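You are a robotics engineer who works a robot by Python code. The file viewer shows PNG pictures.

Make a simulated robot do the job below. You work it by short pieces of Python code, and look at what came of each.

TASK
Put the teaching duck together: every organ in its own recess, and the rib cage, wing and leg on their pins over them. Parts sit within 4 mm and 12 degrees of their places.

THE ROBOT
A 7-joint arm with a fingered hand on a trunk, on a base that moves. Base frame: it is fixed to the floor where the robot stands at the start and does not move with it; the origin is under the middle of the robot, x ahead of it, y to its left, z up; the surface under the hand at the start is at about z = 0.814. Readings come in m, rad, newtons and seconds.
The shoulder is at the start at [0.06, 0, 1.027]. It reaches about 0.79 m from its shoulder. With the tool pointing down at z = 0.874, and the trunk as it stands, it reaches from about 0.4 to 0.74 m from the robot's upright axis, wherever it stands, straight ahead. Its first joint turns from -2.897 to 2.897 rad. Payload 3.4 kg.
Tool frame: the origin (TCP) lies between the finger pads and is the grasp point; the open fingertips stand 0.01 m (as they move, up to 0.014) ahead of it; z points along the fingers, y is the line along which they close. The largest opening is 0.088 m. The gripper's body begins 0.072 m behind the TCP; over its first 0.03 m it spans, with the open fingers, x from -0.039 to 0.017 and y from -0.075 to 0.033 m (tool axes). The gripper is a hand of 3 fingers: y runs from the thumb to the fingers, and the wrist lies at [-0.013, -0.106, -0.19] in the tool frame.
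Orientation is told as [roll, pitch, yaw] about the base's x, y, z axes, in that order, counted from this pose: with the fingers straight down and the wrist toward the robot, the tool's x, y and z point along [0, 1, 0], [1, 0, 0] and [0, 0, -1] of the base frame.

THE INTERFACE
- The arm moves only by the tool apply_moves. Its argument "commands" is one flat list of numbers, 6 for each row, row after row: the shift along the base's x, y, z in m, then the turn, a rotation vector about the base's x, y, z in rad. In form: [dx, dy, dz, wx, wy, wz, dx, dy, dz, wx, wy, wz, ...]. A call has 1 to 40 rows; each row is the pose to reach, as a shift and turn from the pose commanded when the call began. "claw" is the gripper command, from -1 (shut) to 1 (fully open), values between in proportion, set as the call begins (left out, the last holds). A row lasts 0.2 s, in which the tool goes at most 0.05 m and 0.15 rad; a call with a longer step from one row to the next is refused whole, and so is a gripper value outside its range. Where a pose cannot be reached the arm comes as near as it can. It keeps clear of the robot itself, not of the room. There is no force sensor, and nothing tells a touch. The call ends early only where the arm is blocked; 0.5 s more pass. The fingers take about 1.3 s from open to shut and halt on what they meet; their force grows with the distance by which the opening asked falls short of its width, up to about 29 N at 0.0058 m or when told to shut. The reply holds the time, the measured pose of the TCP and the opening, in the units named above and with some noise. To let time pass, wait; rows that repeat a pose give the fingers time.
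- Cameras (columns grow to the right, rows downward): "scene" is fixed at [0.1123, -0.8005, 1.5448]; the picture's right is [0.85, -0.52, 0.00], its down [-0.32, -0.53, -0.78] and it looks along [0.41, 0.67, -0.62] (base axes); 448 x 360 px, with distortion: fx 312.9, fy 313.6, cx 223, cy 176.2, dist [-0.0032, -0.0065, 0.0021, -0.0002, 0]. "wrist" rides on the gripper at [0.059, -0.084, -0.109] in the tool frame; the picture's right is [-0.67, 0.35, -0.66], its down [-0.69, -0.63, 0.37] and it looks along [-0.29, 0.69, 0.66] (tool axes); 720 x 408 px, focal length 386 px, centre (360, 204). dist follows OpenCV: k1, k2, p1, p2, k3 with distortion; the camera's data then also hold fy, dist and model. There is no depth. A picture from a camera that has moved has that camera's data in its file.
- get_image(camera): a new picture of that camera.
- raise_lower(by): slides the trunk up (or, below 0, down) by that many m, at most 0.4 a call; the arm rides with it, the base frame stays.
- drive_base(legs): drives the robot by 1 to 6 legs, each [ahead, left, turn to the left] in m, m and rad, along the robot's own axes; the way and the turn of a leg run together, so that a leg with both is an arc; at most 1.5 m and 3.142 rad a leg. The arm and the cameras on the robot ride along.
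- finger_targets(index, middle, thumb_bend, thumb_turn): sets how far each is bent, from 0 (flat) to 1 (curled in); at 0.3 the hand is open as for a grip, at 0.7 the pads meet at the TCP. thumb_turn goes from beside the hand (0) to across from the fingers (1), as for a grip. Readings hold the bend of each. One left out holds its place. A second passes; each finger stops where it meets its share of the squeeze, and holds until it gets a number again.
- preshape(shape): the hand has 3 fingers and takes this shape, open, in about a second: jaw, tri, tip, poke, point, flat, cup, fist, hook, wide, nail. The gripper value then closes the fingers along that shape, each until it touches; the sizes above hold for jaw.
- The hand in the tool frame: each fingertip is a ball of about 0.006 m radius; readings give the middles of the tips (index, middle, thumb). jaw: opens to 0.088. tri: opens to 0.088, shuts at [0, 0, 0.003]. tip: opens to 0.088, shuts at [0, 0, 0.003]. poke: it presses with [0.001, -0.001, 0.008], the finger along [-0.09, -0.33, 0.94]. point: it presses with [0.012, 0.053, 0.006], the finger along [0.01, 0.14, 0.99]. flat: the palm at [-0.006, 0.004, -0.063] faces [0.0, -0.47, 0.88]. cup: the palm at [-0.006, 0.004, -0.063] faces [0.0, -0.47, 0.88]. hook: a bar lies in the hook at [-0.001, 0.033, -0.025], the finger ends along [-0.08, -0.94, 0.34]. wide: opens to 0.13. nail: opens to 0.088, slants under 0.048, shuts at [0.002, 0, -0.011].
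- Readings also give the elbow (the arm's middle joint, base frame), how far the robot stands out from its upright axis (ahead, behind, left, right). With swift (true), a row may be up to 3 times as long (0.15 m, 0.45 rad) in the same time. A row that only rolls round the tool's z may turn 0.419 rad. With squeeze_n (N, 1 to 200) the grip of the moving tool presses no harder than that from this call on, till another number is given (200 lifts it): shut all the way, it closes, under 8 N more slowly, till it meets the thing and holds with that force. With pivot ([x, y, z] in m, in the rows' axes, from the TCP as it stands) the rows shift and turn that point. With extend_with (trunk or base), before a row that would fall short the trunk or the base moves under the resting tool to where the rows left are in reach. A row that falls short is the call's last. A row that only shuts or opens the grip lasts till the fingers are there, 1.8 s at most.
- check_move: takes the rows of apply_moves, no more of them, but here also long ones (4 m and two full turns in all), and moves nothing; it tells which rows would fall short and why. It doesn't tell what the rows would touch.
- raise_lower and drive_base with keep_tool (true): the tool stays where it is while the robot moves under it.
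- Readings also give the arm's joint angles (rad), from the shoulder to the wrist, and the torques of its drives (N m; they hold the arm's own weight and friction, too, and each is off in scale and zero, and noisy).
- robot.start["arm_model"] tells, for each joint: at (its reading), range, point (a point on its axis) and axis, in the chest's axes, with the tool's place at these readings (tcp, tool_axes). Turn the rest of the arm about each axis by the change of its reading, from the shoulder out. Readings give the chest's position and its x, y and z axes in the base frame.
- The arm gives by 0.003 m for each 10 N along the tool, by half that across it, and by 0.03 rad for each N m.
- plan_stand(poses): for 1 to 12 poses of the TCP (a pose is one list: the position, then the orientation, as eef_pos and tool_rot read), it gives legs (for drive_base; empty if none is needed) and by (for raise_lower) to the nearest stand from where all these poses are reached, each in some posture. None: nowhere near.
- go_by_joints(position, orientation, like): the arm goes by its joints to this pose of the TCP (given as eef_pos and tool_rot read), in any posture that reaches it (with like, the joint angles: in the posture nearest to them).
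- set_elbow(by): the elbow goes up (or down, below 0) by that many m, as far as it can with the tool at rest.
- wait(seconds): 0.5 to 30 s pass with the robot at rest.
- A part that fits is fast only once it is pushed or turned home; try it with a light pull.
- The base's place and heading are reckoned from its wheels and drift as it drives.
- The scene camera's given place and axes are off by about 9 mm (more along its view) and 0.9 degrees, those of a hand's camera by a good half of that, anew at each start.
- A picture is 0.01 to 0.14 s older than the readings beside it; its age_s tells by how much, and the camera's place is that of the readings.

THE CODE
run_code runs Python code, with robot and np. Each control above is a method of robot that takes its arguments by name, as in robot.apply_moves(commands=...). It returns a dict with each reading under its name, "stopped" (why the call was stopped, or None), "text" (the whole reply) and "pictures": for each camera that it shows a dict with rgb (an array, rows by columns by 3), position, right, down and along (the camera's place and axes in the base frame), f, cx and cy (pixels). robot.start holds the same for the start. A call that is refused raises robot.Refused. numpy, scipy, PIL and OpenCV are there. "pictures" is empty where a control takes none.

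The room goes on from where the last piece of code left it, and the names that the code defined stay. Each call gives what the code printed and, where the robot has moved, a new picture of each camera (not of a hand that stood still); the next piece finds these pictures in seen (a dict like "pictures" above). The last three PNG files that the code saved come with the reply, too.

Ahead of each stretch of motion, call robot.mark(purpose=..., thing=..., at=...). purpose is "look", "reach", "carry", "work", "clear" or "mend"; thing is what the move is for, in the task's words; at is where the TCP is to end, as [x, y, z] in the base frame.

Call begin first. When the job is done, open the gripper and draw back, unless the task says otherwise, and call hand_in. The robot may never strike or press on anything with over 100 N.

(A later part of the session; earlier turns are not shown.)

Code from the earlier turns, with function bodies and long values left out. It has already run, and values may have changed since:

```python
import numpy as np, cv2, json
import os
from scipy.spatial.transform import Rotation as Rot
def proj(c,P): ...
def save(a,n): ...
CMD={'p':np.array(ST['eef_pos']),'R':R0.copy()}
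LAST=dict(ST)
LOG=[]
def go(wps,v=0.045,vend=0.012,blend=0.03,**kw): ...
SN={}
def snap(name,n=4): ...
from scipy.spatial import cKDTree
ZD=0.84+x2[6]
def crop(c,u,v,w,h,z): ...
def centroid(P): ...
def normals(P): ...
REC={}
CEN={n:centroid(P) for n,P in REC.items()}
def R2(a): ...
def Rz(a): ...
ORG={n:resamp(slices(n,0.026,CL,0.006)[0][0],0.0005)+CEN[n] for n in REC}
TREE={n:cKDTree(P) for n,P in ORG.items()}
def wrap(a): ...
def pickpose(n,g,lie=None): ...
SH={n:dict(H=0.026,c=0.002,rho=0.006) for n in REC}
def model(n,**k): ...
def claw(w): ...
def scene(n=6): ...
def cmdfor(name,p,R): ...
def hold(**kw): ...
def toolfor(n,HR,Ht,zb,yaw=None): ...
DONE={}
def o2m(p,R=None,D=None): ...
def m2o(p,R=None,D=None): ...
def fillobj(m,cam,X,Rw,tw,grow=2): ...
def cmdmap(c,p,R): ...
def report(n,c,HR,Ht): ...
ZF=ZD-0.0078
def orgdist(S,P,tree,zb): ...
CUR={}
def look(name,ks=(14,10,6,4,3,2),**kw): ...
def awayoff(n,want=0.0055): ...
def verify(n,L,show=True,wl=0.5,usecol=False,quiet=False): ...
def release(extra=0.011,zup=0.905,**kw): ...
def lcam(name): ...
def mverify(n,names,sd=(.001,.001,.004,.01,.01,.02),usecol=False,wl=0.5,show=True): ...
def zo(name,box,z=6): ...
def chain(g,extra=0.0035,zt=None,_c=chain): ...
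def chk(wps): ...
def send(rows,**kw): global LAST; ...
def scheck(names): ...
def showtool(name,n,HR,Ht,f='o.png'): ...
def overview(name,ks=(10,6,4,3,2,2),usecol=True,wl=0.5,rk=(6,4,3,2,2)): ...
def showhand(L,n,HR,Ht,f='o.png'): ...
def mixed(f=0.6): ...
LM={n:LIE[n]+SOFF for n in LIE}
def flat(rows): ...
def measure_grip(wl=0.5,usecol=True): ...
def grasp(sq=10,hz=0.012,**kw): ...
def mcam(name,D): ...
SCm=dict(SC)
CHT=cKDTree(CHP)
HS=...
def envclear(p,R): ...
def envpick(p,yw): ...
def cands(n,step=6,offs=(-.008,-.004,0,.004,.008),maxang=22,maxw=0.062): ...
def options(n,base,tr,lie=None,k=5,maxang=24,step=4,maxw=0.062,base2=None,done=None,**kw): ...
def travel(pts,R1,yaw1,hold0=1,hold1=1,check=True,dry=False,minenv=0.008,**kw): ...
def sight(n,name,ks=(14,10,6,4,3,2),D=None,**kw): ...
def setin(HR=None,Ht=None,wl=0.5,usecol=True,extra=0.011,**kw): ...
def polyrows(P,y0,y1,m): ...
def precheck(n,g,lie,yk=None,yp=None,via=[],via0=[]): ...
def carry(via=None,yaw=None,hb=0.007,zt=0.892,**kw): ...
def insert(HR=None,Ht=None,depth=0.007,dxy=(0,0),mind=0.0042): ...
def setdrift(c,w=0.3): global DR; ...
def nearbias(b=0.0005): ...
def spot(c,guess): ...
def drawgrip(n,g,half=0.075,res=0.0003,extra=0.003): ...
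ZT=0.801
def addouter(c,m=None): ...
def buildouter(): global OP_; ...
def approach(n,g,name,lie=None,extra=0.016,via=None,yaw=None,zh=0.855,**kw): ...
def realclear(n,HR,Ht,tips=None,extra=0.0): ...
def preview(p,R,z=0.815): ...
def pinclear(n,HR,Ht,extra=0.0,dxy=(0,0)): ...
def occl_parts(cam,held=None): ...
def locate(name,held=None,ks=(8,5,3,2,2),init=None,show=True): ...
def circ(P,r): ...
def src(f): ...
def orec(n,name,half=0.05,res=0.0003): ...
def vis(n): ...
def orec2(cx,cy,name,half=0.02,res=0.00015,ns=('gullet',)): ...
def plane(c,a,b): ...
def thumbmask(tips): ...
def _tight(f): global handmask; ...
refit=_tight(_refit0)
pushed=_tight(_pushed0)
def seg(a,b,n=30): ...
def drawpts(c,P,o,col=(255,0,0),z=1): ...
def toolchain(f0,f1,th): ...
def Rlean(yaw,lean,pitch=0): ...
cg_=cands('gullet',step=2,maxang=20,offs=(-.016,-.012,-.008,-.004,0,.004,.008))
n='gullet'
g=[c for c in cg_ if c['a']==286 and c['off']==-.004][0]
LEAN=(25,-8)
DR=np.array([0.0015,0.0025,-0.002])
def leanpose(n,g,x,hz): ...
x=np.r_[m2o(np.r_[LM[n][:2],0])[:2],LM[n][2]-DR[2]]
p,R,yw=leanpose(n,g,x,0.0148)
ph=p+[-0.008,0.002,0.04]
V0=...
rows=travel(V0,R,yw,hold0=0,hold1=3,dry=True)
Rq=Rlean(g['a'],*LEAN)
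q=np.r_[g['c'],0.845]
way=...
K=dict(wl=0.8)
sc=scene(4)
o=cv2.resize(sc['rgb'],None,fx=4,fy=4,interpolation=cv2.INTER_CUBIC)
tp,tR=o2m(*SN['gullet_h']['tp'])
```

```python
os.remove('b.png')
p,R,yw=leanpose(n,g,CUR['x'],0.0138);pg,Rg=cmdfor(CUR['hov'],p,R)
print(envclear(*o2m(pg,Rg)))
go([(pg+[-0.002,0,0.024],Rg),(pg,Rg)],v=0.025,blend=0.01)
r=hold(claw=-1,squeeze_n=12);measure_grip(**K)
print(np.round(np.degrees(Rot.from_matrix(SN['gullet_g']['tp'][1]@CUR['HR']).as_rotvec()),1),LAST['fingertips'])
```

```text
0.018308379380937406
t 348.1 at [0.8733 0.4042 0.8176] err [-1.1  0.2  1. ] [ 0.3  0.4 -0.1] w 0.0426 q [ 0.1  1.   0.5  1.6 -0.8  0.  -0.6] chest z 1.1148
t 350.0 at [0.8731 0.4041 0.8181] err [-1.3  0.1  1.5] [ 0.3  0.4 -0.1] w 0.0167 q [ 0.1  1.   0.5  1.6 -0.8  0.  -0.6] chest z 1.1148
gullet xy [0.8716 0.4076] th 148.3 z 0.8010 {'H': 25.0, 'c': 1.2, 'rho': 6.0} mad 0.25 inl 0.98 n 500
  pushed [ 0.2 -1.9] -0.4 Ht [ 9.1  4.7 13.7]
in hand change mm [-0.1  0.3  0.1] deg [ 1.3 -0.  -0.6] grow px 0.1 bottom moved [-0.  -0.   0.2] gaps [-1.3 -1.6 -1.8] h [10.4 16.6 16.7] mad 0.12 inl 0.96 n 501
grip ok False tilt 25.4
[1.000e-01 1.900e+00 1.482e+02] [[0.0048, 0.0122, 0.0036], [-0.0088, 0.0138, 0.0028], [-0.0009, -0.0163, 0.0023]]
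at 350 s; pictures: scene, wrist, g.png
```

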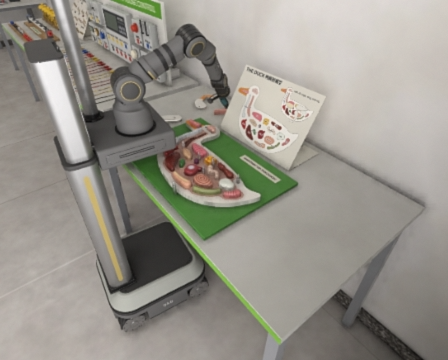

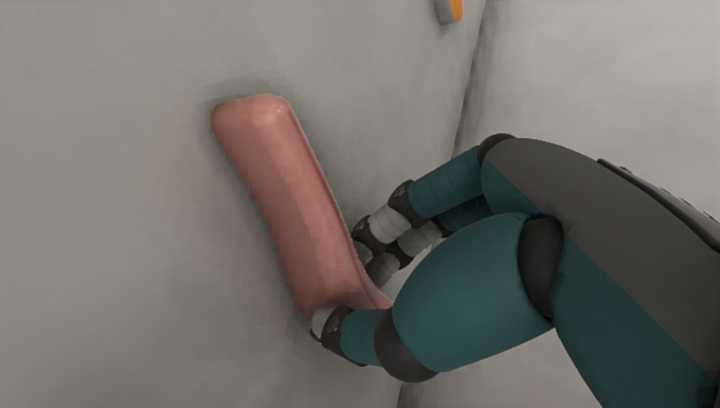

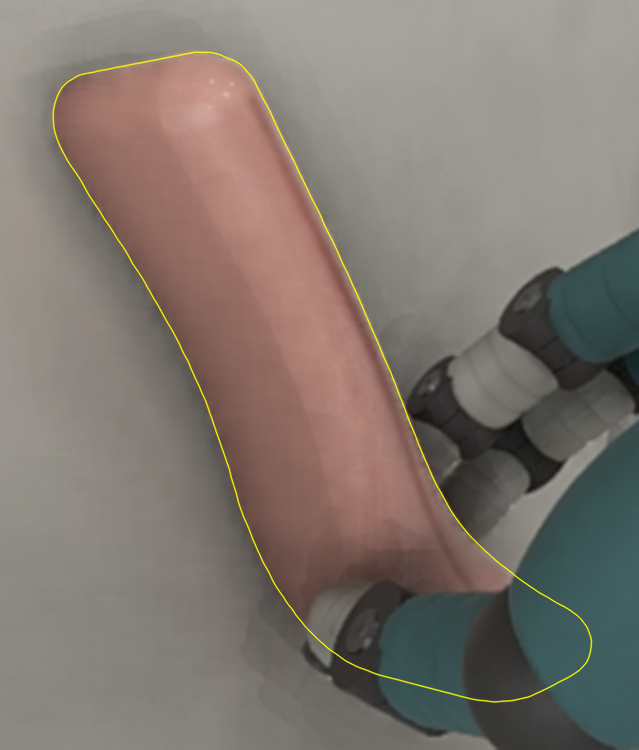

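```python
DR=np.array([0.0015,0.0025,-0.003]);HR,Ht=CUR['HR'],CUR['Ht'];hb=0.009
off=awayoff(n);pp,Rp=m2o(*toolfor(n,HR,Ht,ZD+hb));pp[:2]+=off;pp[2]-=0.0018;yq=np.degrees(np.arctan2(Rp[1,1],Rp[0,1]));p0=CMD['p'].copy()
pts=[p0+[-0.006,0.003,0.04],np.array([0.825,0.425,0.895]),np.array([0.74,0.41,0.915]),np.array([0.63,0.29,0.915]),np.r_[pp[:2],0.912],np.r_[pp[:2],0.88],pp]
rows=travel(pts,Rp,yq,hold0=2,hold1=2,dry=True);X=np.vstack(model(n))[::7]@HR.T+Ht
print(off,[round(CHT.query(X@b.T+a)[0].min()*1e3) for a,b in rows],[round((X@b.T+a)[:,2].min(),3) for a,b in rows])
robot.mark(purpose='carry',thing='gullet',at=[float(a) for a in pp-[0,0,hb+0.004]])
travel(pts,Rp,yq,hold0=2,hold1=2);os.remove('g.png');L=overview('gullet_o',**K)
```

```text
rows 25 env 21 yaw 71>-76
[0.00208088 0.00147348] [109, 101, 95, 92, 85, 77, 69, 62, 57, 56, 65, 80, 99, 119, 128, 126, 122, 120, 123, 130, 137, 133, 124, 121, 119] [np.float64(0.81), np.float64(0.833), np.float64(0.857), np.float64(0.876), np.float64(0.883), np.float64(0.887), np.float64(0.891), np.float64(0.895), np.float64(0.897), np.float64(0.898), np.float64(0.898), np.float64(0.898), np.float64(0.898), np.float64(0.898), np.float64(0.898), np.float64(0.898), np.float64(0.898), np.float64(0.898), np.float64(0.897), np.float64(0.896), np.float64(0.893), np.float64(0.874), np.float64(0.856), np.float64(0.848), np.float64(0.84)]
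rows 25 env 21 yaw 71>-76
t 356.0 at [0.5842 0.2315 0.8575] err [-2.2 -0.9  0.6] [ 0.1 -0.3  0. ] w 0.0164 q [-1.5  1.1 -1.1  2.3  0.6  0.9  1. ] chest z 1.1152
in hand change mm [1.6 0.3 1.6] deg [ 6.7  3.9 -1.2] grow px 0.1 bottom moved [ 2.4 -1.1  1.4] gaps [-1.3 -2.1 -3.4] h [12.  21.6 17.1] mad 0.13 inl 0.96 n 507
locate d mm [ 0.7 -0.6  1.3] deg [ 0.07  0.01 -0.11] mad 0.10 inl 0.99 n 93+23 filled rims bias -0.08
drift [0.4 1.6] -0.23 dz 2.4
gullet off mm [1.14 0.55] bottom over top mm 9.6 rot deg [ 0.2 -0.3 -0.2]
gullet off mm [2.41 2.24] bottom over top mm 7.5 rot deg [ 7.5 -2.4 -2.3]
at 356 s; pictures: scene, wrist, o.png
```

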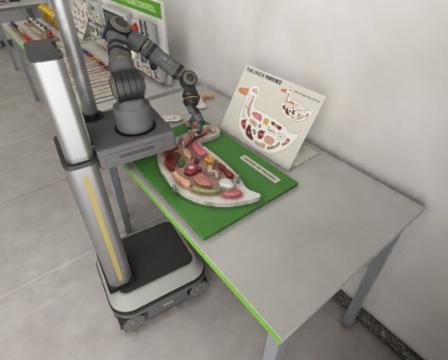

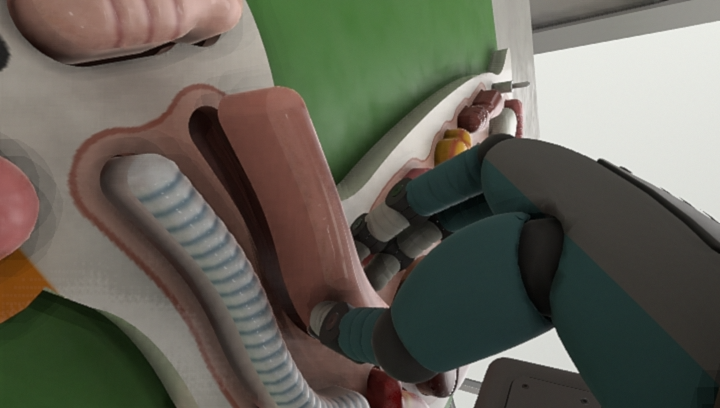

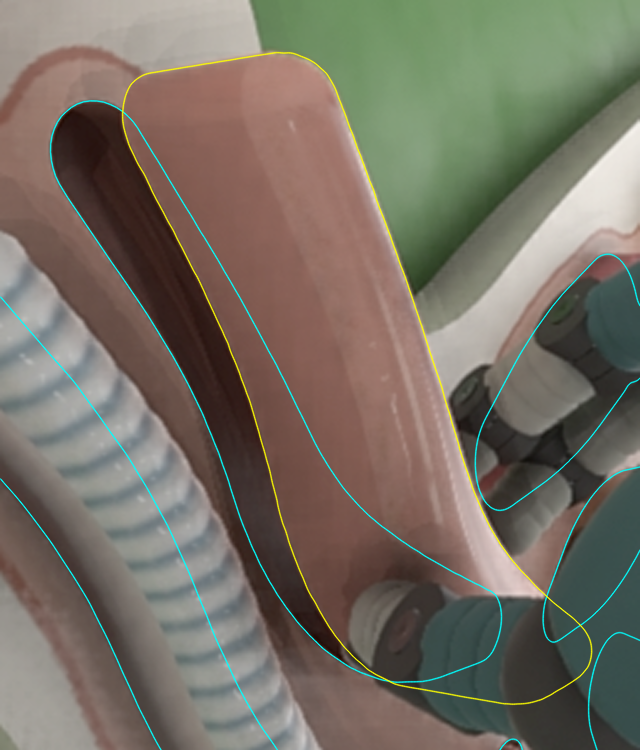

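```python
Ra,ta=CUR['re']
for i in range(2): Ra,ta=refit(n,'gullet_o',Ra,ta,ks=(3,2,2),sd=(.002,.002,.002,.08,.08,.05),tipw=0.0007,**K)
report(n,L,Ra,ta);showhand(L,n,Ra,ta)
tips=np.array(LAST['fingertips']);print(tips)
def clear3(n,HR,Ht,depth,tips,others=('windpipe','lung','stomach')):
    p,R=toolfor(n,HR,Ht,ZD-depth);S=toolchain(tips[0,1],tips[1,1],tips[2,1]);S[:,:3]=S[:,:3]@R.T+p
    return {m:round(orgdist(S,ORG[m],TREE[m],ZF)*1e3,1) for m in others},round((S[:,2]-S[:,3]).min()*1e3-ZD*1e3,1)
for d in (0,0.002,0.004,0.006):print(d,clear3(n,Ra,ta,d,tips))
# same model against the grasp picture, for the shape's own bias
Rb,tb=CUR['HR'],CUR['Ht']
for i in range(2): Rb,tb=refit(n,'gullet_g',Rb,tb,ks=(3,2,2),sd=(.002,.002,.002,.08,.08,.05),**K)
print(np.round(np.degrees(Rot.from_matrix(SN['gullet_g']['tp'][1]@Rb@Rz(-CUR['xg'][2])).as_rotvec()),1),SN['gullet_g']['tp'][0]+SN['gullet_g']['tp'][1]@tb)
```

```text
in hand change mm [0.  0.3 0.3] deg [ 0.8 -0.  -0.3] grow px 0.0 bottom moved [0.  0.1 0.3] gaps [-1.6 -2.3 -3.1] h [12.4 22.  17.1] mad 0.14 inl 0.96 n 507
in hand change mm [0. 0. 0.] deg [ 0.  0. -0.] grow px 0.0 bottom moved [0. 0. 0.] gaps [-1.6 -2.3 -3.1] h [12.4 22.1 17.1] mad 0.13 inl 0.96 n 507
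gullet off mm [2.33 2.16] bottom over top mm 7.1 rot deg [ 8.4 -2.2 -2.4]
[[ 0.0063  0.0123  0.0046]
 [-0.0106  0.0139  0.0029]
 [ 0.0011 -0.0141  0.0012]]
0 ({'windpipe': np.float64(2.7), 'lung': np.float64(25.4), 'stomach': np.float64(65.6)}, np.float64(8.5))
0.002 ({'windpipe': np.float64(1.3), 'lung': np.float64(24.4), 'stomach': np.float64(65.4)}, np.float64(6.5))
0.004 ({'windpipe': np.float64(0.0), 'lung': np.float64(23.6), 'stomach': np.float64(65.1)}, np.float64(4.5))
0.006 ({'windpipe': np.float64(-1.1), 'lung': np.float64(22.8), 'stomach': np.float64(65.0)}, np.float64(2.5))
in hand change mm [-0. -0. -0.] deg [ 0.1 -0.  -0. ] grow px 0.1 bottom moved [-0. -0. -0.] gaps [-1.3 -1.6 -1.8] h [10.4 16.6 16.7] mad 0.13 inl 0.97 n 502
in hand change mm [-0.  0.  0.] deg [-0.  0. -0.] grow px 0.1 bottom moved [0. 0. 0.] gaps [-1.3 -1.6 -1.8] h [10.4 16.6 16.7] mad 0.13 inl 0.96 n 501
[-1.5  0.4 -0.1] [0.87165148 0.40748134 0.80081686]
at 356 s; pictures: o.png
```

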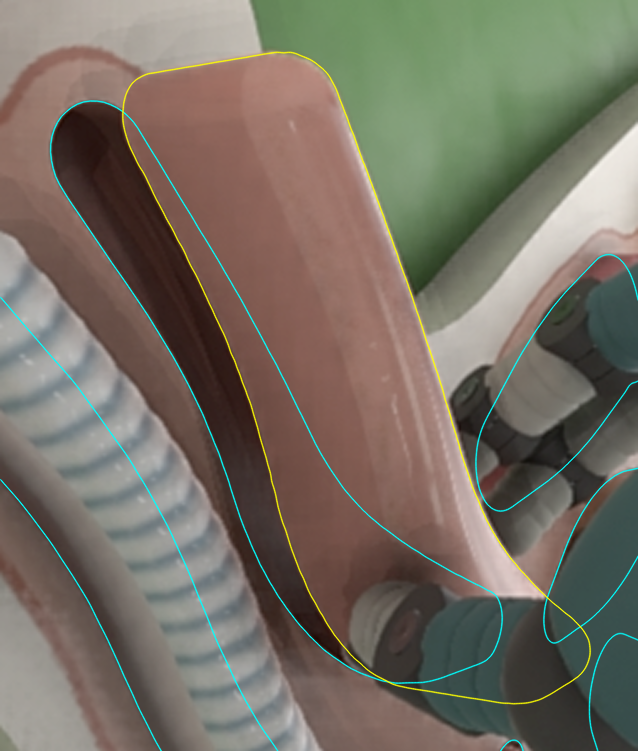

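```python
w=Rot.from_matrix(Ra@CUR['HR'].T).as_rotvec();Rm_=Rot.from_rotvec(w*[0.88,1,1]).as_matrix()@CUR['HR']
pin,Rp=toolfor(n,Rm_,ta,ZD+0.0035);pc,Rc=cmdmap(L,pin,Rp)
half=(0.5*(CMD['p']+pc)+[0,0,0.0015],Rot.from_matrix([CMD['R'],Rc]).mean().as_matrix())
send([half,(pc+[0,0,0.001],Rc),(pc,Rc)])
CUR.update(HR=Ra,Ht=ta);L=overview('gullet_o2',ks=(5,3,2,2),rk=(4,3,2,2),**K);print(LAST['fingertips'])
```

```text
t 357.2 at [0.5834 0.232  0.8554] err [-1.4 -0.7  2.2] [ 0.3 -0.7  0. ] w 0.016 q [-1.5  1.2 -1.1  2.3  0.5  0.9  1.1] chest z 1.1152
in hand change mm [0.1 0.1 0.1] deg [-0.3  0.5 -0.3] grow px 0.1 bottom moved [ 0.2  0.1 -0. ] gaps [-1.7 -2.3 -3.1] h [12.5 20.9 17.2] mad 0.15 inl 0.96 n 519
locate d mm [1.8 0.6 1.1] deg [0.04 0.01 0.04] mad 0.11 inl 0.96 n 50+32 filled rims bias 0.01
drift [1.1 1.8] -0.23 dz 2.4
gullet off mm [0.84 0.24] bottom over top mm 3.5 rot deg [ 0.8 -0.1 -0.3]
gullet off mm [1.05 0.23] bottom over top mm 3.5 rot deg [ 0.8 -0.7  0.1]
[[0.0063, 0.0123, 0.0046], [-0.0085, 0.0138, 0.0033], [0.0011, -0.0141, 0.0012]]
at 357 s; pictures: scene, wrist, o.png
```

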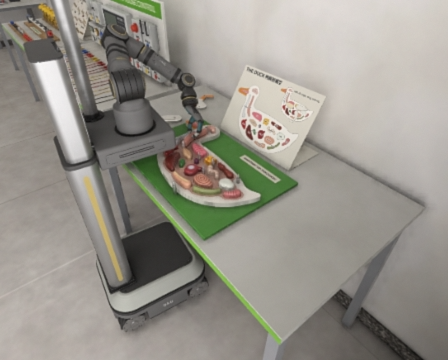

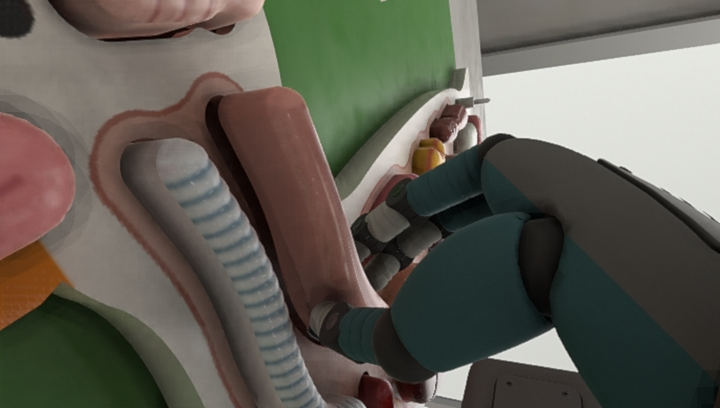

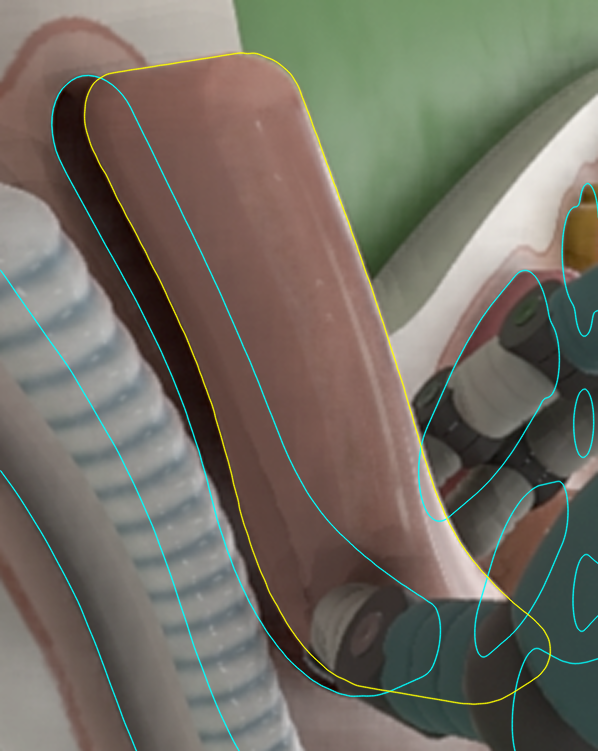

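```python
R1,t1=CUR['re'];R1=Rot.from_matrix([R1,Ra]).mean().as_matrix();t1=(t1+ta)/2
Rk=R1@Rot.from_rotvec([-0.008,0,0]).as_matrix()
L2=insert(Rk,t1,depth=0.0046,dxy=(0.0001,0.0));pushed(n,n+'_i',*CUR['re'],**K);R2_,t2_=refit(n,n+'_i',*CUR['re'],ks=(3,2,2),**K);report(n,L2,R2_,t2_);print(LAST['fingertips'],LAST['bend'])
```

```text
t 358.4 at [0.5831 0.2332 0.8477] err [-1.   0.6  2.6] [ 0.1 -0.8 -0.2] w 0.015 q [-1.5  1.2 -1.1  2.3  0.5  0.9  1.1] chest z 1.1152
locate d mm [0.9 0.  1.4] deg [0.04 0.01 0.09] mad 0.12 inl 0.96 n 38+52 filled rims bias 0.04
gullet off mm [-0.05  0.27] bottom over top mm -4.0 rot deg [-0.1 -0.1 -0.1]
outline shift px: median 3.4, 20/80% -1.2 4.7, n 212
in hand change mm [-0.3 -1.7 -1.1] deg [-1.1  2.1 -0.5] grow px -0.1 bottom moved [ 0.2 -1.6 -1.6] gaps [-1.5 -3.  -2.8] h [13.  19.9 16.2] mad 0.52 inl 0.59 n 357
gullet off mm [0.55 2.04] bottom over top mm -2.8 rot deg [ 0.2 -2.6  1.1]
[[0.0031, 0.0111, 0.0043], [-0.0086, 0.0117, 0.0033], [-0.0002, -0.0161, 0.0021]] [0.65, 0.64, 0.62, 1.0]
at 358 s; pictures: scene, wrist, o.png
```

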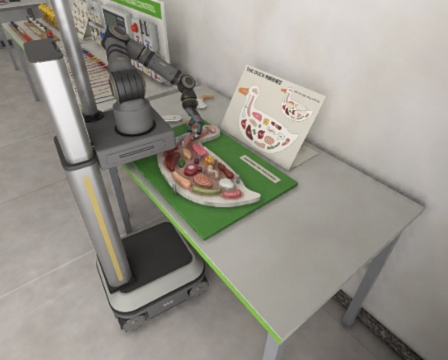

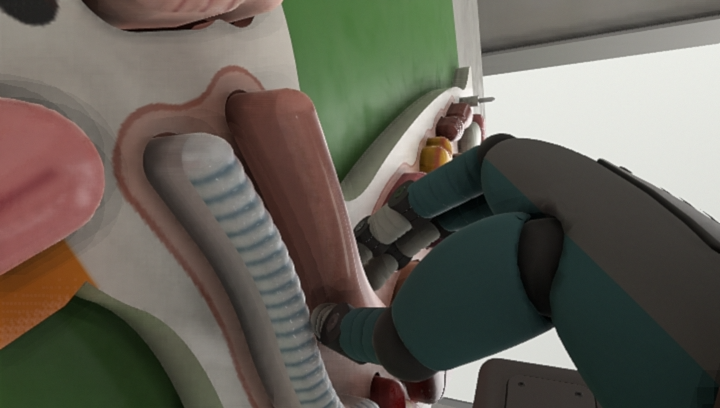

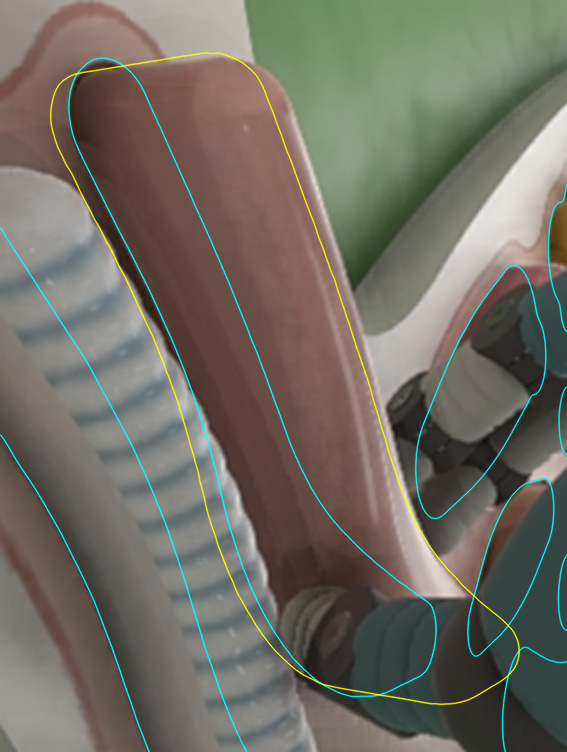

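```python
o=dict(L2);o['rgb']=(255*(L2['rgb']/255.)**0.65).astype(np.uint8)
o1=dict(lcam('gullet_o2'));o1['rgb']=(255*(o1['rgb']/255.)**0.65).astype(np.uint8)
save(np.hstack([crop(o1,190,70,230,290,3),crop(o,190,70,230,290,3)]),'a.png')
mk=np.zeros((408,720),np.uint8);fillobj(mk,L2,model('windpipe'),np.eye(3),np.r_[CEN['windpipe'],ZF],4)
cv2.fillPoly(mk,[np.array([(215,105),(232,105),(312,300),(330,340),(250,340)])],1)
Rr,tr_=CUR['re']
for i in range(3): Rr,tr_=refit(n,'gullet_i',Rr,tr_,ks=(8,5,3,2) if i==0 else (3,2),sd=(.002,.002,.002,.06,.08,.05),extra_mask=mk,**K)
report(n,L2,Rr,tr_);showhand(L2,n,Rr,tr_)
q,Q=L2['tool'];B=model(n)[0]@(Q@Rr).T+q+Q@tr_
for i in range(0,len(B),len(B)//16):
    d,j=cKDTree(REC[n]).query(B[i,:2]);sgn=-np.sign((B[i,:2]-REC[n][j])@normals(REC[n])[j]);print(np.round(B[i,:2],3),'gap %.1f z %.1f'%(sgn*d*1e3,(B[i,2]-ZD)*1e3))
print(LOG[-3]['joint torques'],LOG[-2]['joint torques'],LOG[-1]['joint torques'])
```

```text
in hand change mm [-0.4 -1.2 -0.2] deg [-3.4  2.6  1.3] grow px 0.0 bottom moved [ 0.  -0.2 -1. ] gaps [-2.  -3.1 -2.3] h [13.  20.  17.6] mad 0.42 inl 0.94 n 246
in hand change mm [-0. -0. -0.] deg [-0.5 -0.1  0.3] grow px 0.0 bottom moved [-0.1  0.1 -0.1] gaps [-2.1 -3.1 -2.4] h [12.9 19.8 17.7] mad 0.43 inl 0.93 n 249
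in hand change mm [-0. -0. -0.] deg [ 0.3 -0.  -0.1] grow px 0.0 bottom moved [ 0.  -0.1  0. ] gaps [-2.  -3.1 -2.4] h [12.9 19.9 17.6] mad 0.40 inl 0.94 n 248
gullet off mm [0.47 0.55] bottom over top mm -3.1 rot deg [-2.8 -3.8  0.6]
[0.539 0.194] gap 1.2 z -4.7
[0.554 0.204] gap 0.9 z -4.2
[0.569 0.216] gap 1.1 z -3.7
[0.585 0.225] gap 1.5 z -3.1
[0.603 0.231] gap 2.0 z -2.2
[0.621 0.234] gap 2.2 z -1.1
[0.64  0.239] gap 2.3 z -0.1
[0.658 0.244] gap 2.5 z 0.8
[0.653 0.255] gap -0.1 z 0.0
[0.635 0.25 ] gap 0.5 z -1.0
[0.617 0.247] gap 0.5 z -2.1
[0.597 0.247] gap 0.6 z -3.4
[0.578 0.244] gap 1.1 z -4.5
[0.561 0.237] gap 1.3 z -5.3
[0.547 0.224] gap 1.8 z -5.6
[0.537 0.208] gap 2.0 z -5.6
[0.15, -5.57, -4.74, -1.19, -0.26, 0.12, 0.15] [-0.15, -6.51, -5.54, -0.04, -0.39, 0.11, 0.02] [0.14, -6.09, -5.21, -0.29, -0.38, 0.1, 0.1]
at 358 s; pictures: a.png, o.png
```

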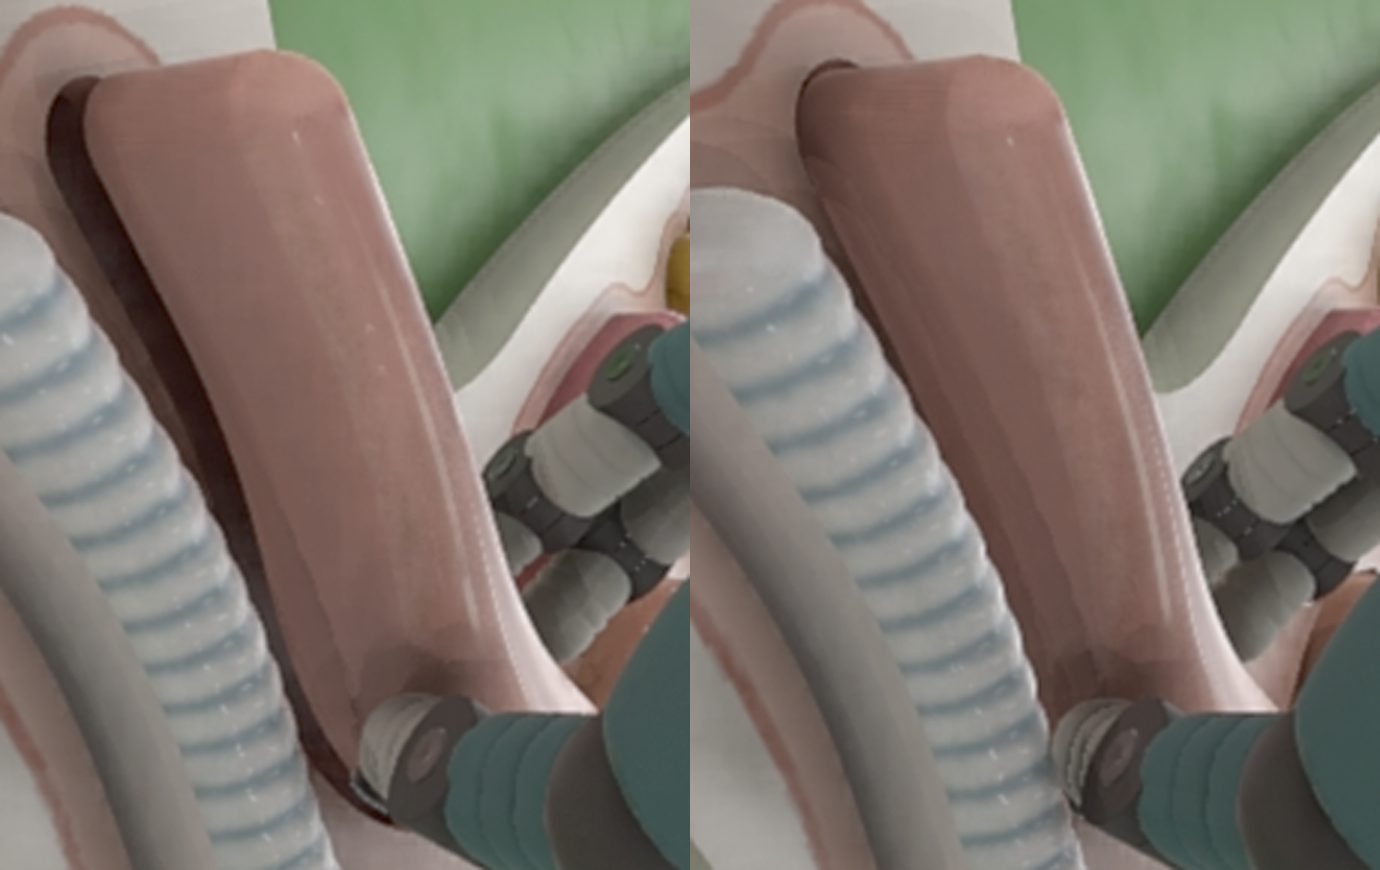

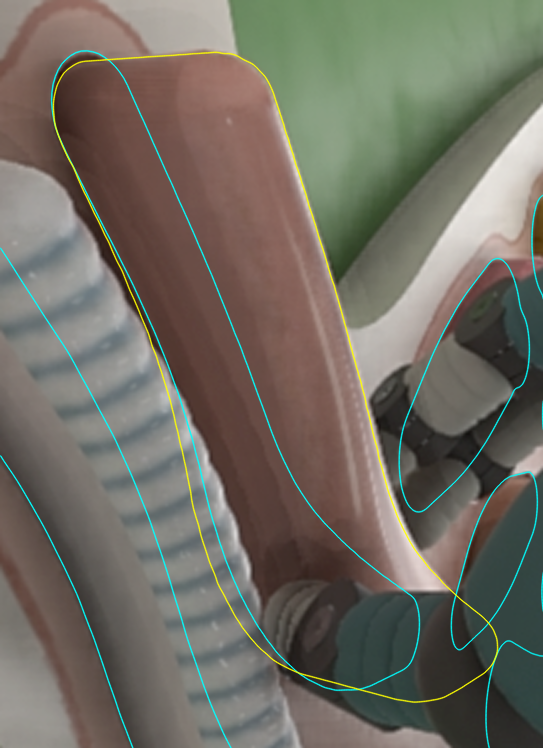

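```python
os.remove('a.png')
send([(CMD['p']+[0.0001,-0.0006,0],Rz(np.radians(-0.7))@CMD['R'])])
snap('gullet_i2');L3=locate('gullet_i2',(n,Rr,tr_));print(np.round((L3['tool'][0]-L2['tool'][0])*1e3,2),np.round(np.degrees(Rot.from_matrix(L3['tool'][1]@L2['tool'][1].T).as_rotvec()),2))
o2=dict(L3);o2['rgb']=(255*(L3['rgb']/255.)**0.65).astype(np.uint8)
save(np.hstack([crop(o,200,60,140,170,5),crop(o2,200,60,140,170,5)]),'a.png')
```

```text
t 358.7 at [0.583  0.2329 0.8473] err [-1.2  0.9  2.2] [ 0.  -0.7  0.1] w 0.0149 q [-1.5  1.2 -1.1  2.3  0.5  0.9  1.1] chest z 1.1152
locate d mm [1.1 0.2 0.9] deg [ 0.05 -0.02  0.15] mad 0.17 inl 0.95 n 37+45 filled rims bias 0.15
[-0.03 -0.35 -0.38] [-0.02  0.04 -0.38]
at 359 s; pictures: scene, wrist, a.png
```

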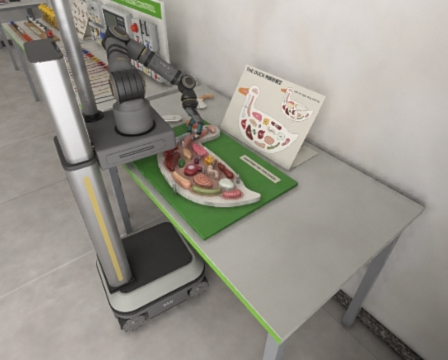

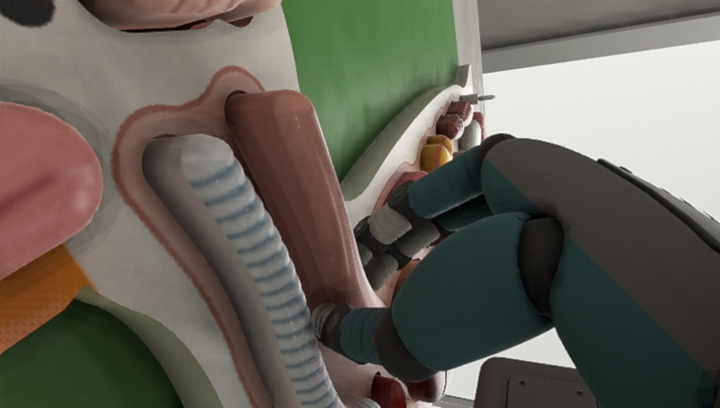

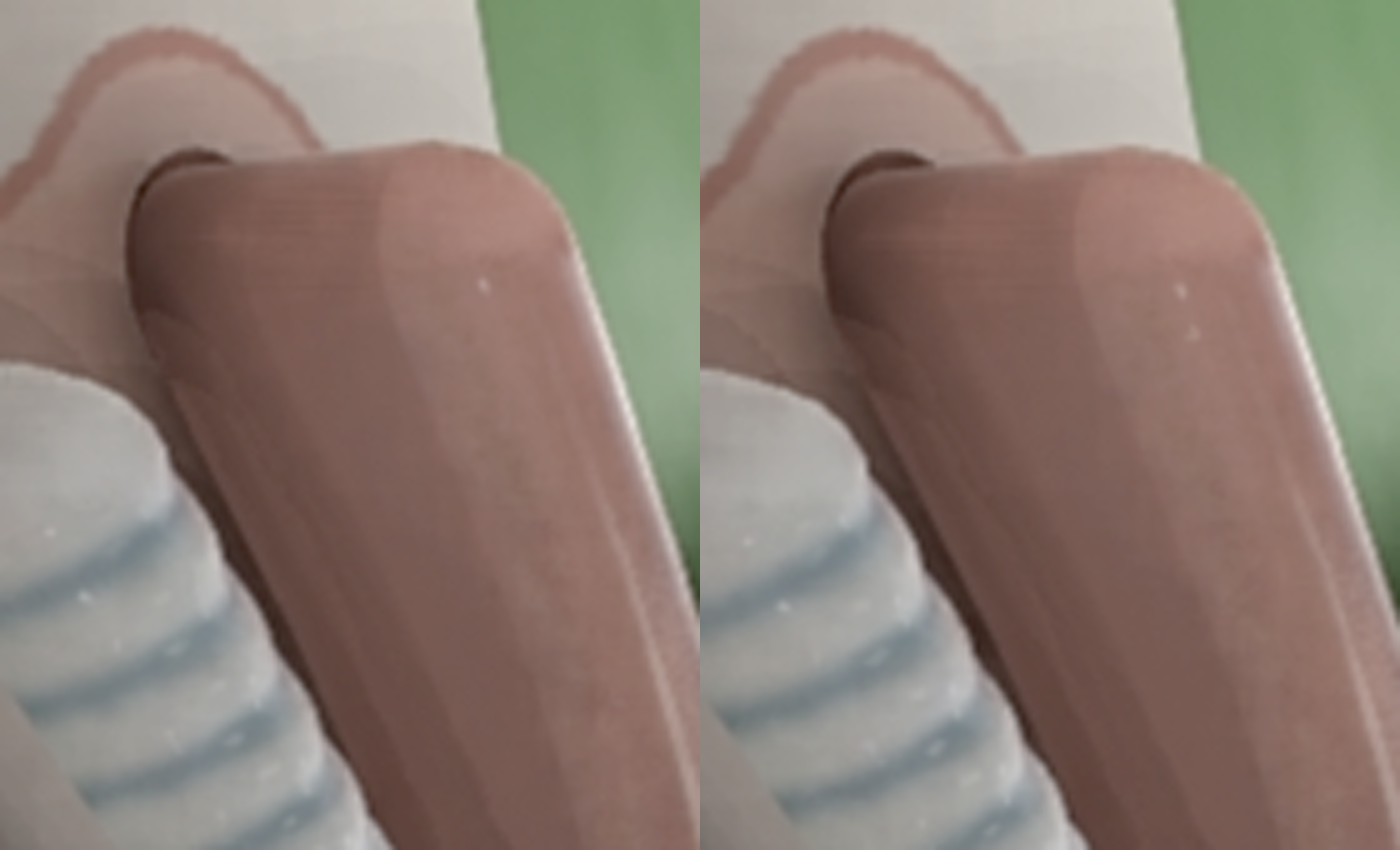

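```python
send([(CMD['p']+[0.0,-0.0002,0.0013],Rz(np.radians(-0.4))@CMD['R'])])
snap('gullet_i3');L4=locate('gullet_i3',(n,Rr,tr_));print(np.round((L4['tool'][0]-L2['tool'][0])*1e3,2),np.round(np.degrees(Rot.from_matrix(L4['tool'][1]@L2['tool'][1].T).as_rotvec()),2))
o3=dict(L4);o3['rgb']=(255*(L4['rgb']/255.)**0.65).astype(np.uint8)
save(np.hstack([crop(o2,200,60,140,190,5),crop(o3,200,60,140,190,5)]),'a.png')
```

```text
t 359.6 at [0.5835 0.2313 0.8496] err [-0.7 -0.5  3.2] [ 0.  -0.7  0. ] w 0.0149 q [-1.5  1.2 -1.1  2.2  0.5  0.9  1.1] chest z 1.1145
locate d mm [1.1 0.5 1. ] deg [ 0.08 -0.01  0.07] mad 0.12 inl 0.96 n 49+60 filled rims bias 0.08
[ 0.34 -0.88  1.18] [-0.02 -0.05 -0.95]
at 360 s; pictures: scene, wrist, a.png
```

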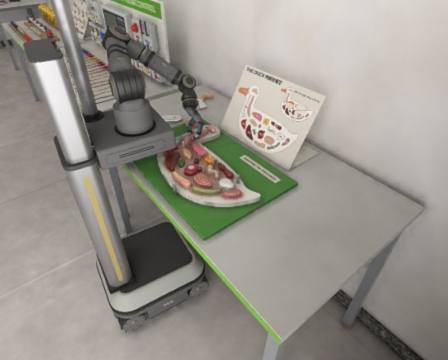

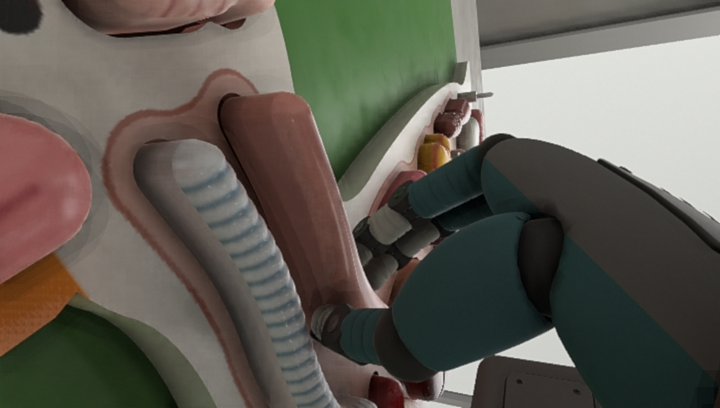

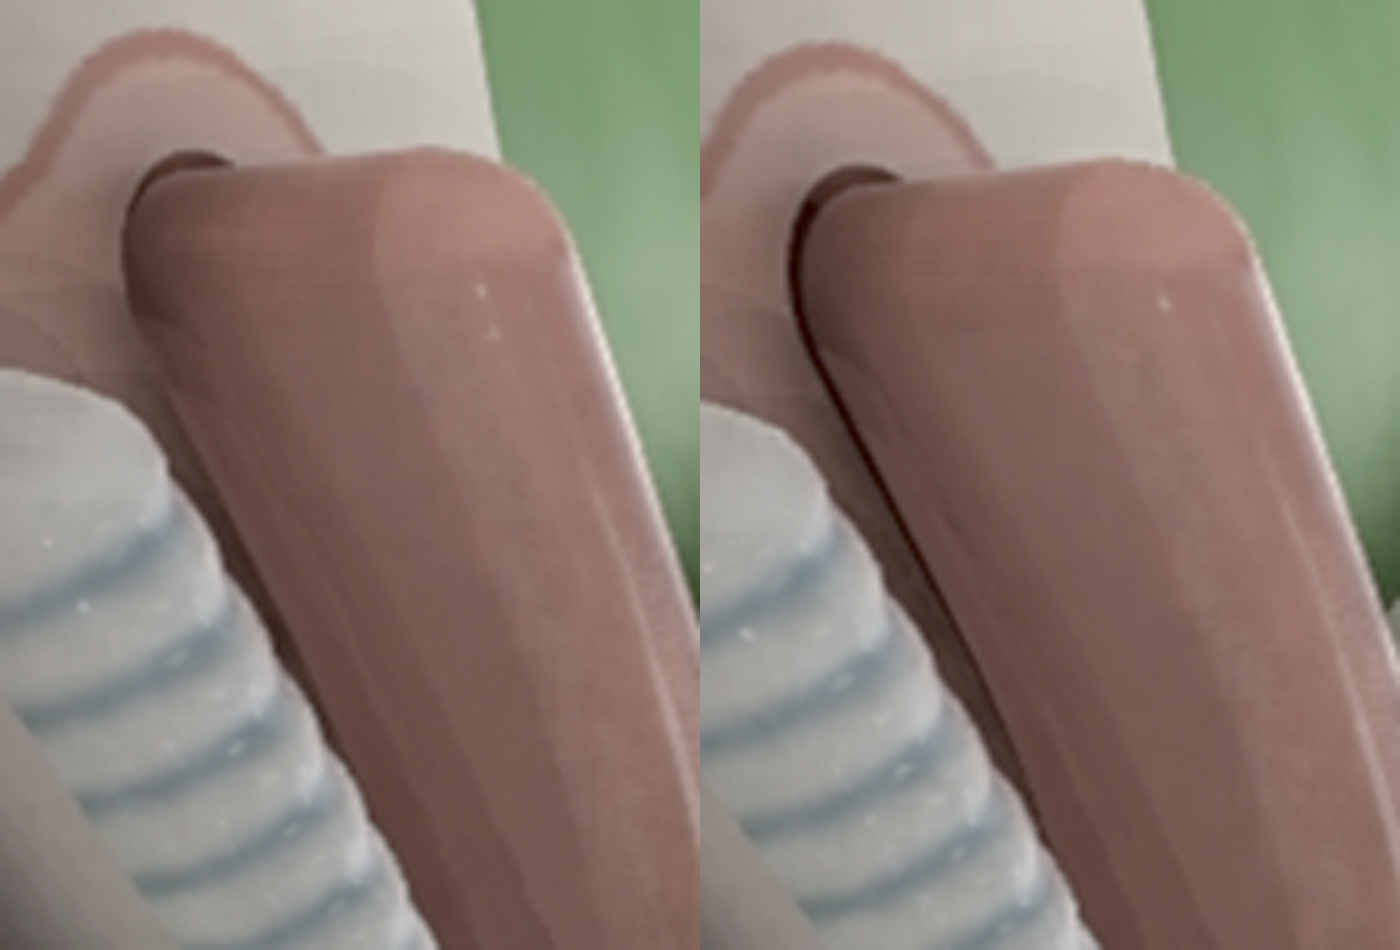

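```python
Qp=Rot.from_rotvec(np.radians(0.9)*np.array([-0.26,0.97,0])).as_matrix()
send([(CMD['p']+[0,0,-0.0012],Rot.from_rotvec(np.radians(0.45)*np.array([-0.26,0.97,0])).as_matrix()@CMD['R']),(CMD['p']+[0,0,-0.0022],Qp@CMD['R'])])
snap('gullet_i4');L5=locate('gullet_i4',(n,Rr,tr_));print(np.round((L5['tool'][0]-L2['tool'][0])*1e3,2),np.round(np.degrees(Rot.from_matrix(L5['tool'][1]@L2['tool'][1].T).as_rotvec()),2))
o4=dict(L5);o4['rgb']=(255*(L5['rgb']/255.)**0.65).astype(np.uint8)
save(np.hstack([crop(o3,200,60,170,280,3.5),crop(o4,200,60,170,280,3.5)]),'a.png');print(LAST['bend'],LAST['fingertips'])
```

```text
t 360.4 at [0.5826 0.2315 0.846 ] err [-1.6 -0.3  1.8] [-0.2 -0.4 -0.4] w 0.0149 q [-1.5  1.2 -1.1  2.2  0.5  1.   1.1] chest z 1.1145
locate d mm [0.8 0.2 1.1] deg [ 0.04 -0.01  0.07] mad 0.11 inl 0.96 n 37+61 filled rims bias 0.07
[ 0.11 -1.17 -1.5 ] [-0.48  1.22 -1.33]
[0.65, 0.64, 0.62, 1.0] [[0.0042, 0.0108, 0.0032], [-0.0086, 0.0117, 0.0033], [-0.0002, -0.0161, 0.0021]]
at 360 s; pictures: scene, wrist, a.png
```

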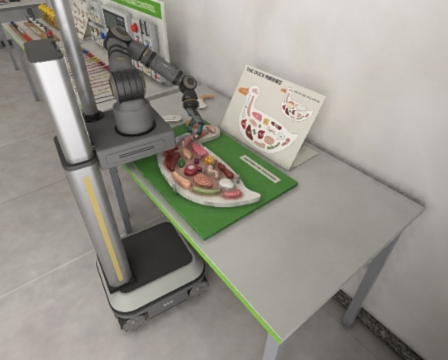

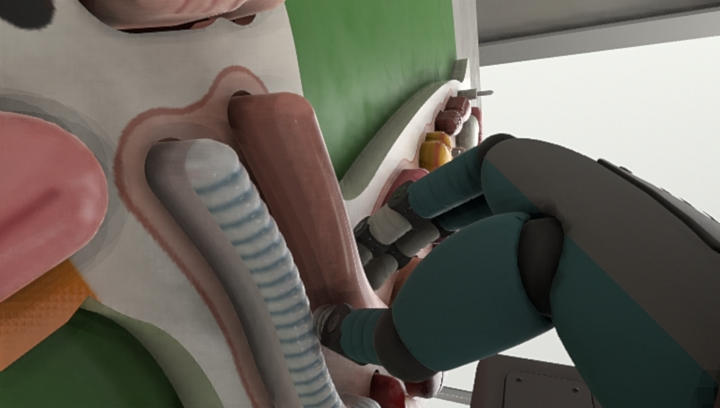

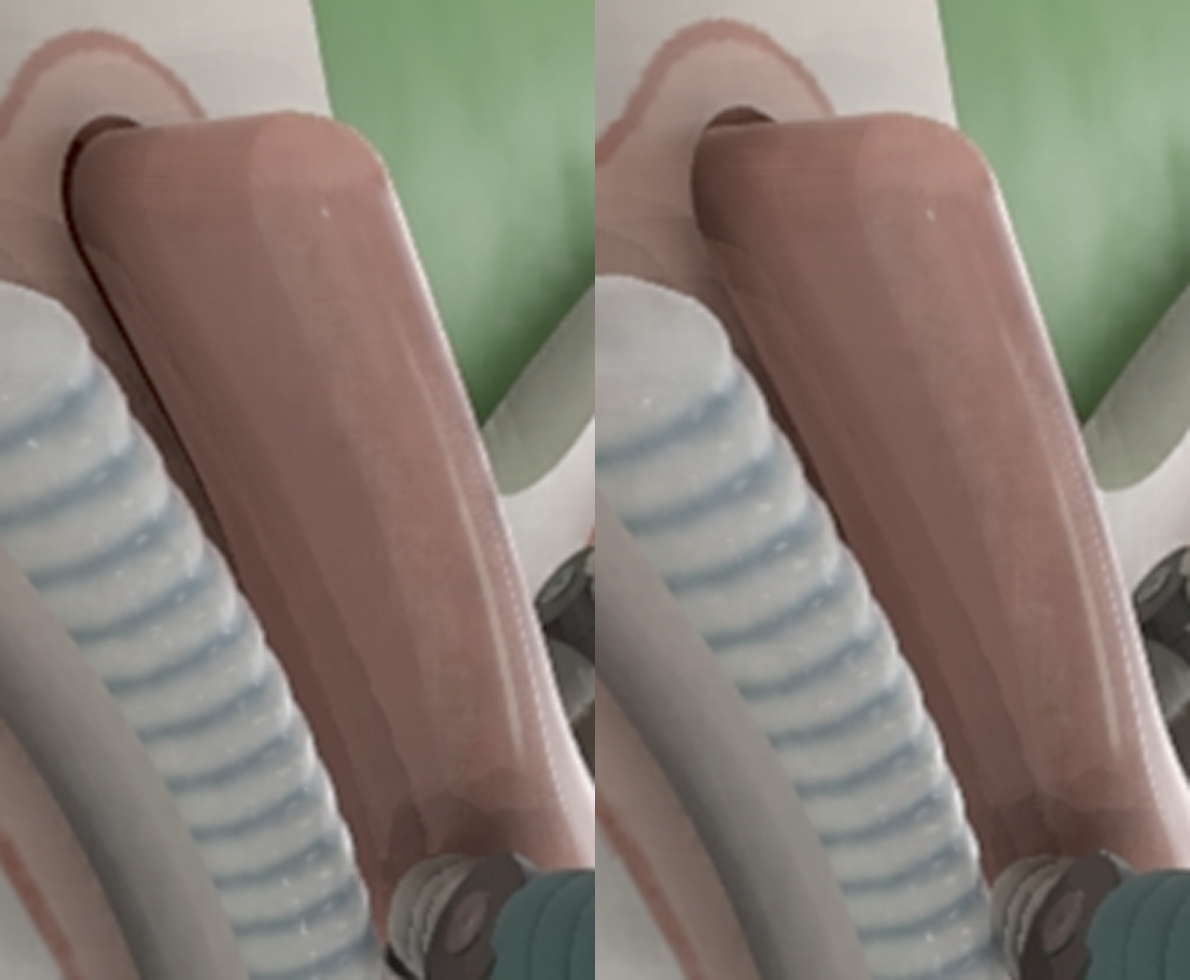

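```python
os.remove('a.png')
robot.mark(purpose='clear',thing='gullet',at=[float(CMD['p'][0]),float(CMD['p'][1]),0.905])
hold(claw=claw(0.025));snap('gullet_r');print(LAST['fingertips'])
o5=(255*(SN['gullet_r']['rgb']/255.)**0.65).astype(np.uint8);save(np.hstack([crop(o4,130,60,270,348,2.5),crop({'rgb':o5},130,60,270,348,2.5)]),'a.png')
```

```text
t 361.6 at [0.5827 0.231  0.8462] err [-1.5 -0.8  2. ] [-0.1 -0.5 -0.5] w 0.0232 q [-1.5  1.2 -1.1  2.2  0.5  1.   1.1] chest z 1.1145
[[0.0037, 0.016, 0.0041], [-0.0085, 0.0174, 0.0026], [-0.0004, -0.0205, 0.0025]]
at 362 s; pictures: scene, wrist, a.png
```

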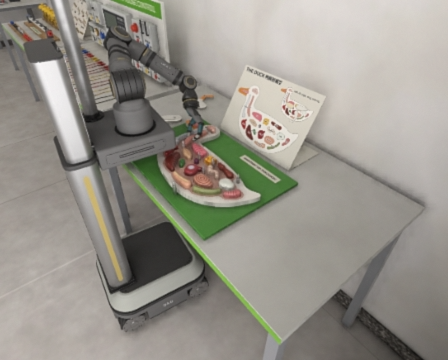

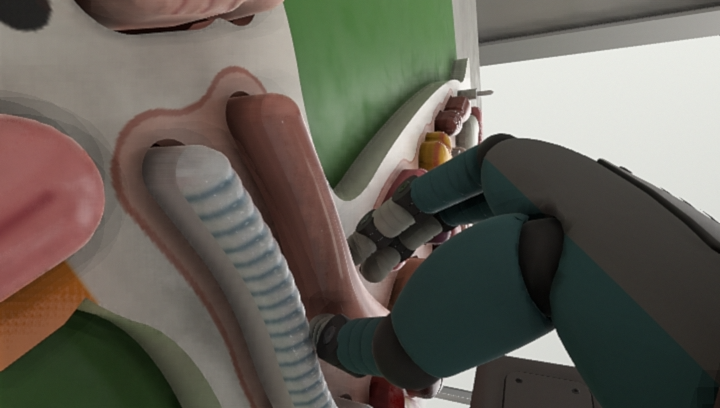

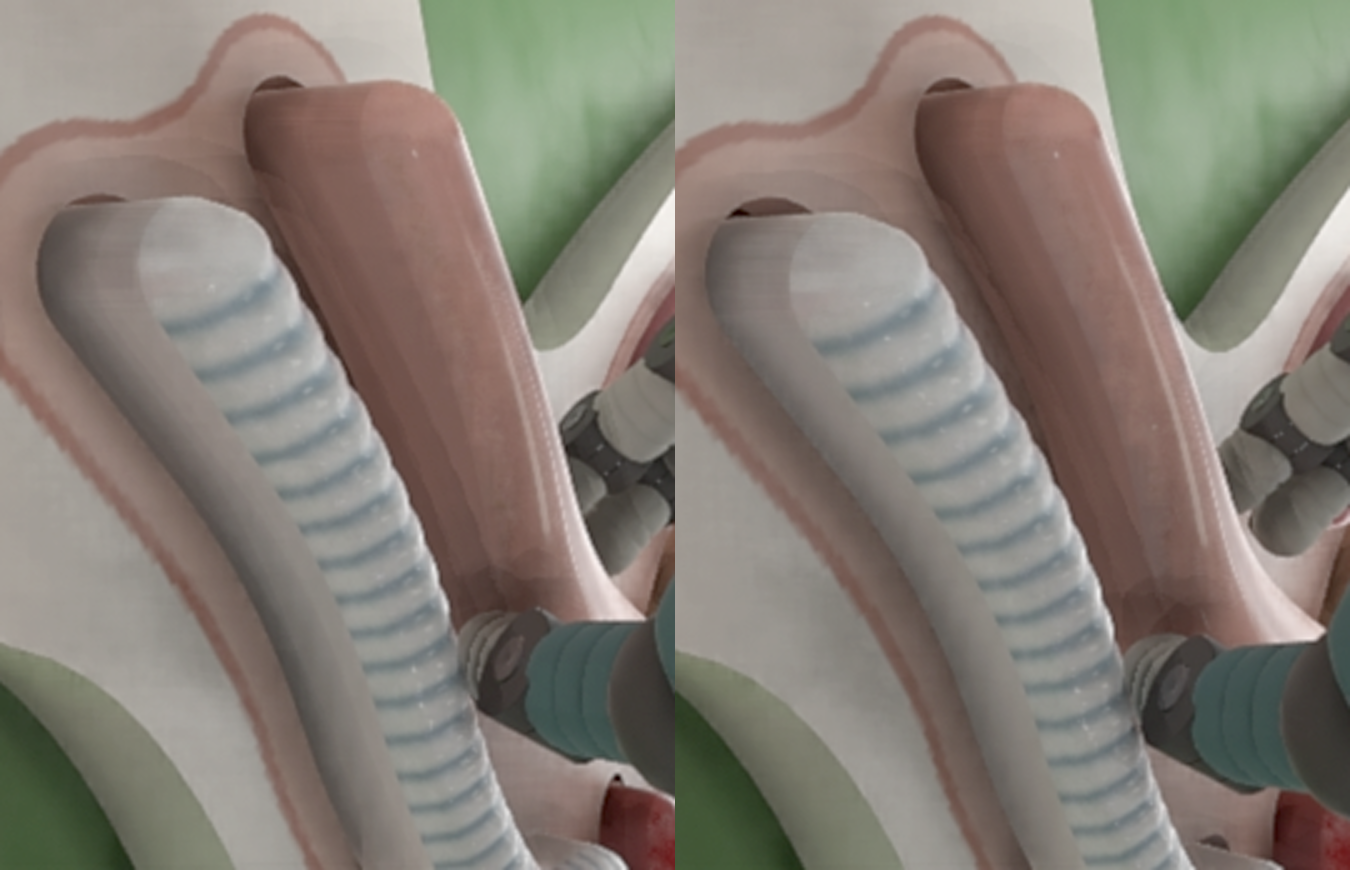

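```python
p0=CMD['p'].copy()
go([(p0+[0.0004,-0.0015,0.006],CMD['R']),(np.r_[p0[:2]+[0.0004,-0.0015],0.905],CMD['R'])],v=0.035,vend=0.006,blend=0.004)
DONE[n]=np.r_[CEN[n],0,ZF];snap('gullet_v');L=locate('gullet_v');a=verify('gullet',L,show=False,wl=0.8);b=verify('windpipe',L,show=False,wl=1.5)
H=max(a.shape[0],b.shape[0]);save(np.hstack([np.pad(i,((0,H-i.shape[0]),(0,0),(0,0))) for i in(a,b)]),'a.png')
```

```text
t 363.2 at [0.5829 0.2298 0.9076] err [-1.7 -0.5  2.6] [-0.1 -0.4 -0.4] w 0.025 q [-1.6  1.1 -1.3  2.3  0.4  1.1  1.1] chest z 1.1115
locate d mm [ 1.3 -0.6  1.3] deg [ 0.04 -0.    0.01] mad 0.10 inl 1.00 n 66+94 filled rims bias 0.00
seat gullet mm [ 0.  -0.1  1.2] deg [-0.2 -1.1  0.4] mad 0.17 n 385
seat windpipe mm [ 0.1 -0.  -0.9] deg [-2.4 -0.2 -0.2] mad 0.26 n 358
at 363 s; pictures: scene, wrist, a.png
```

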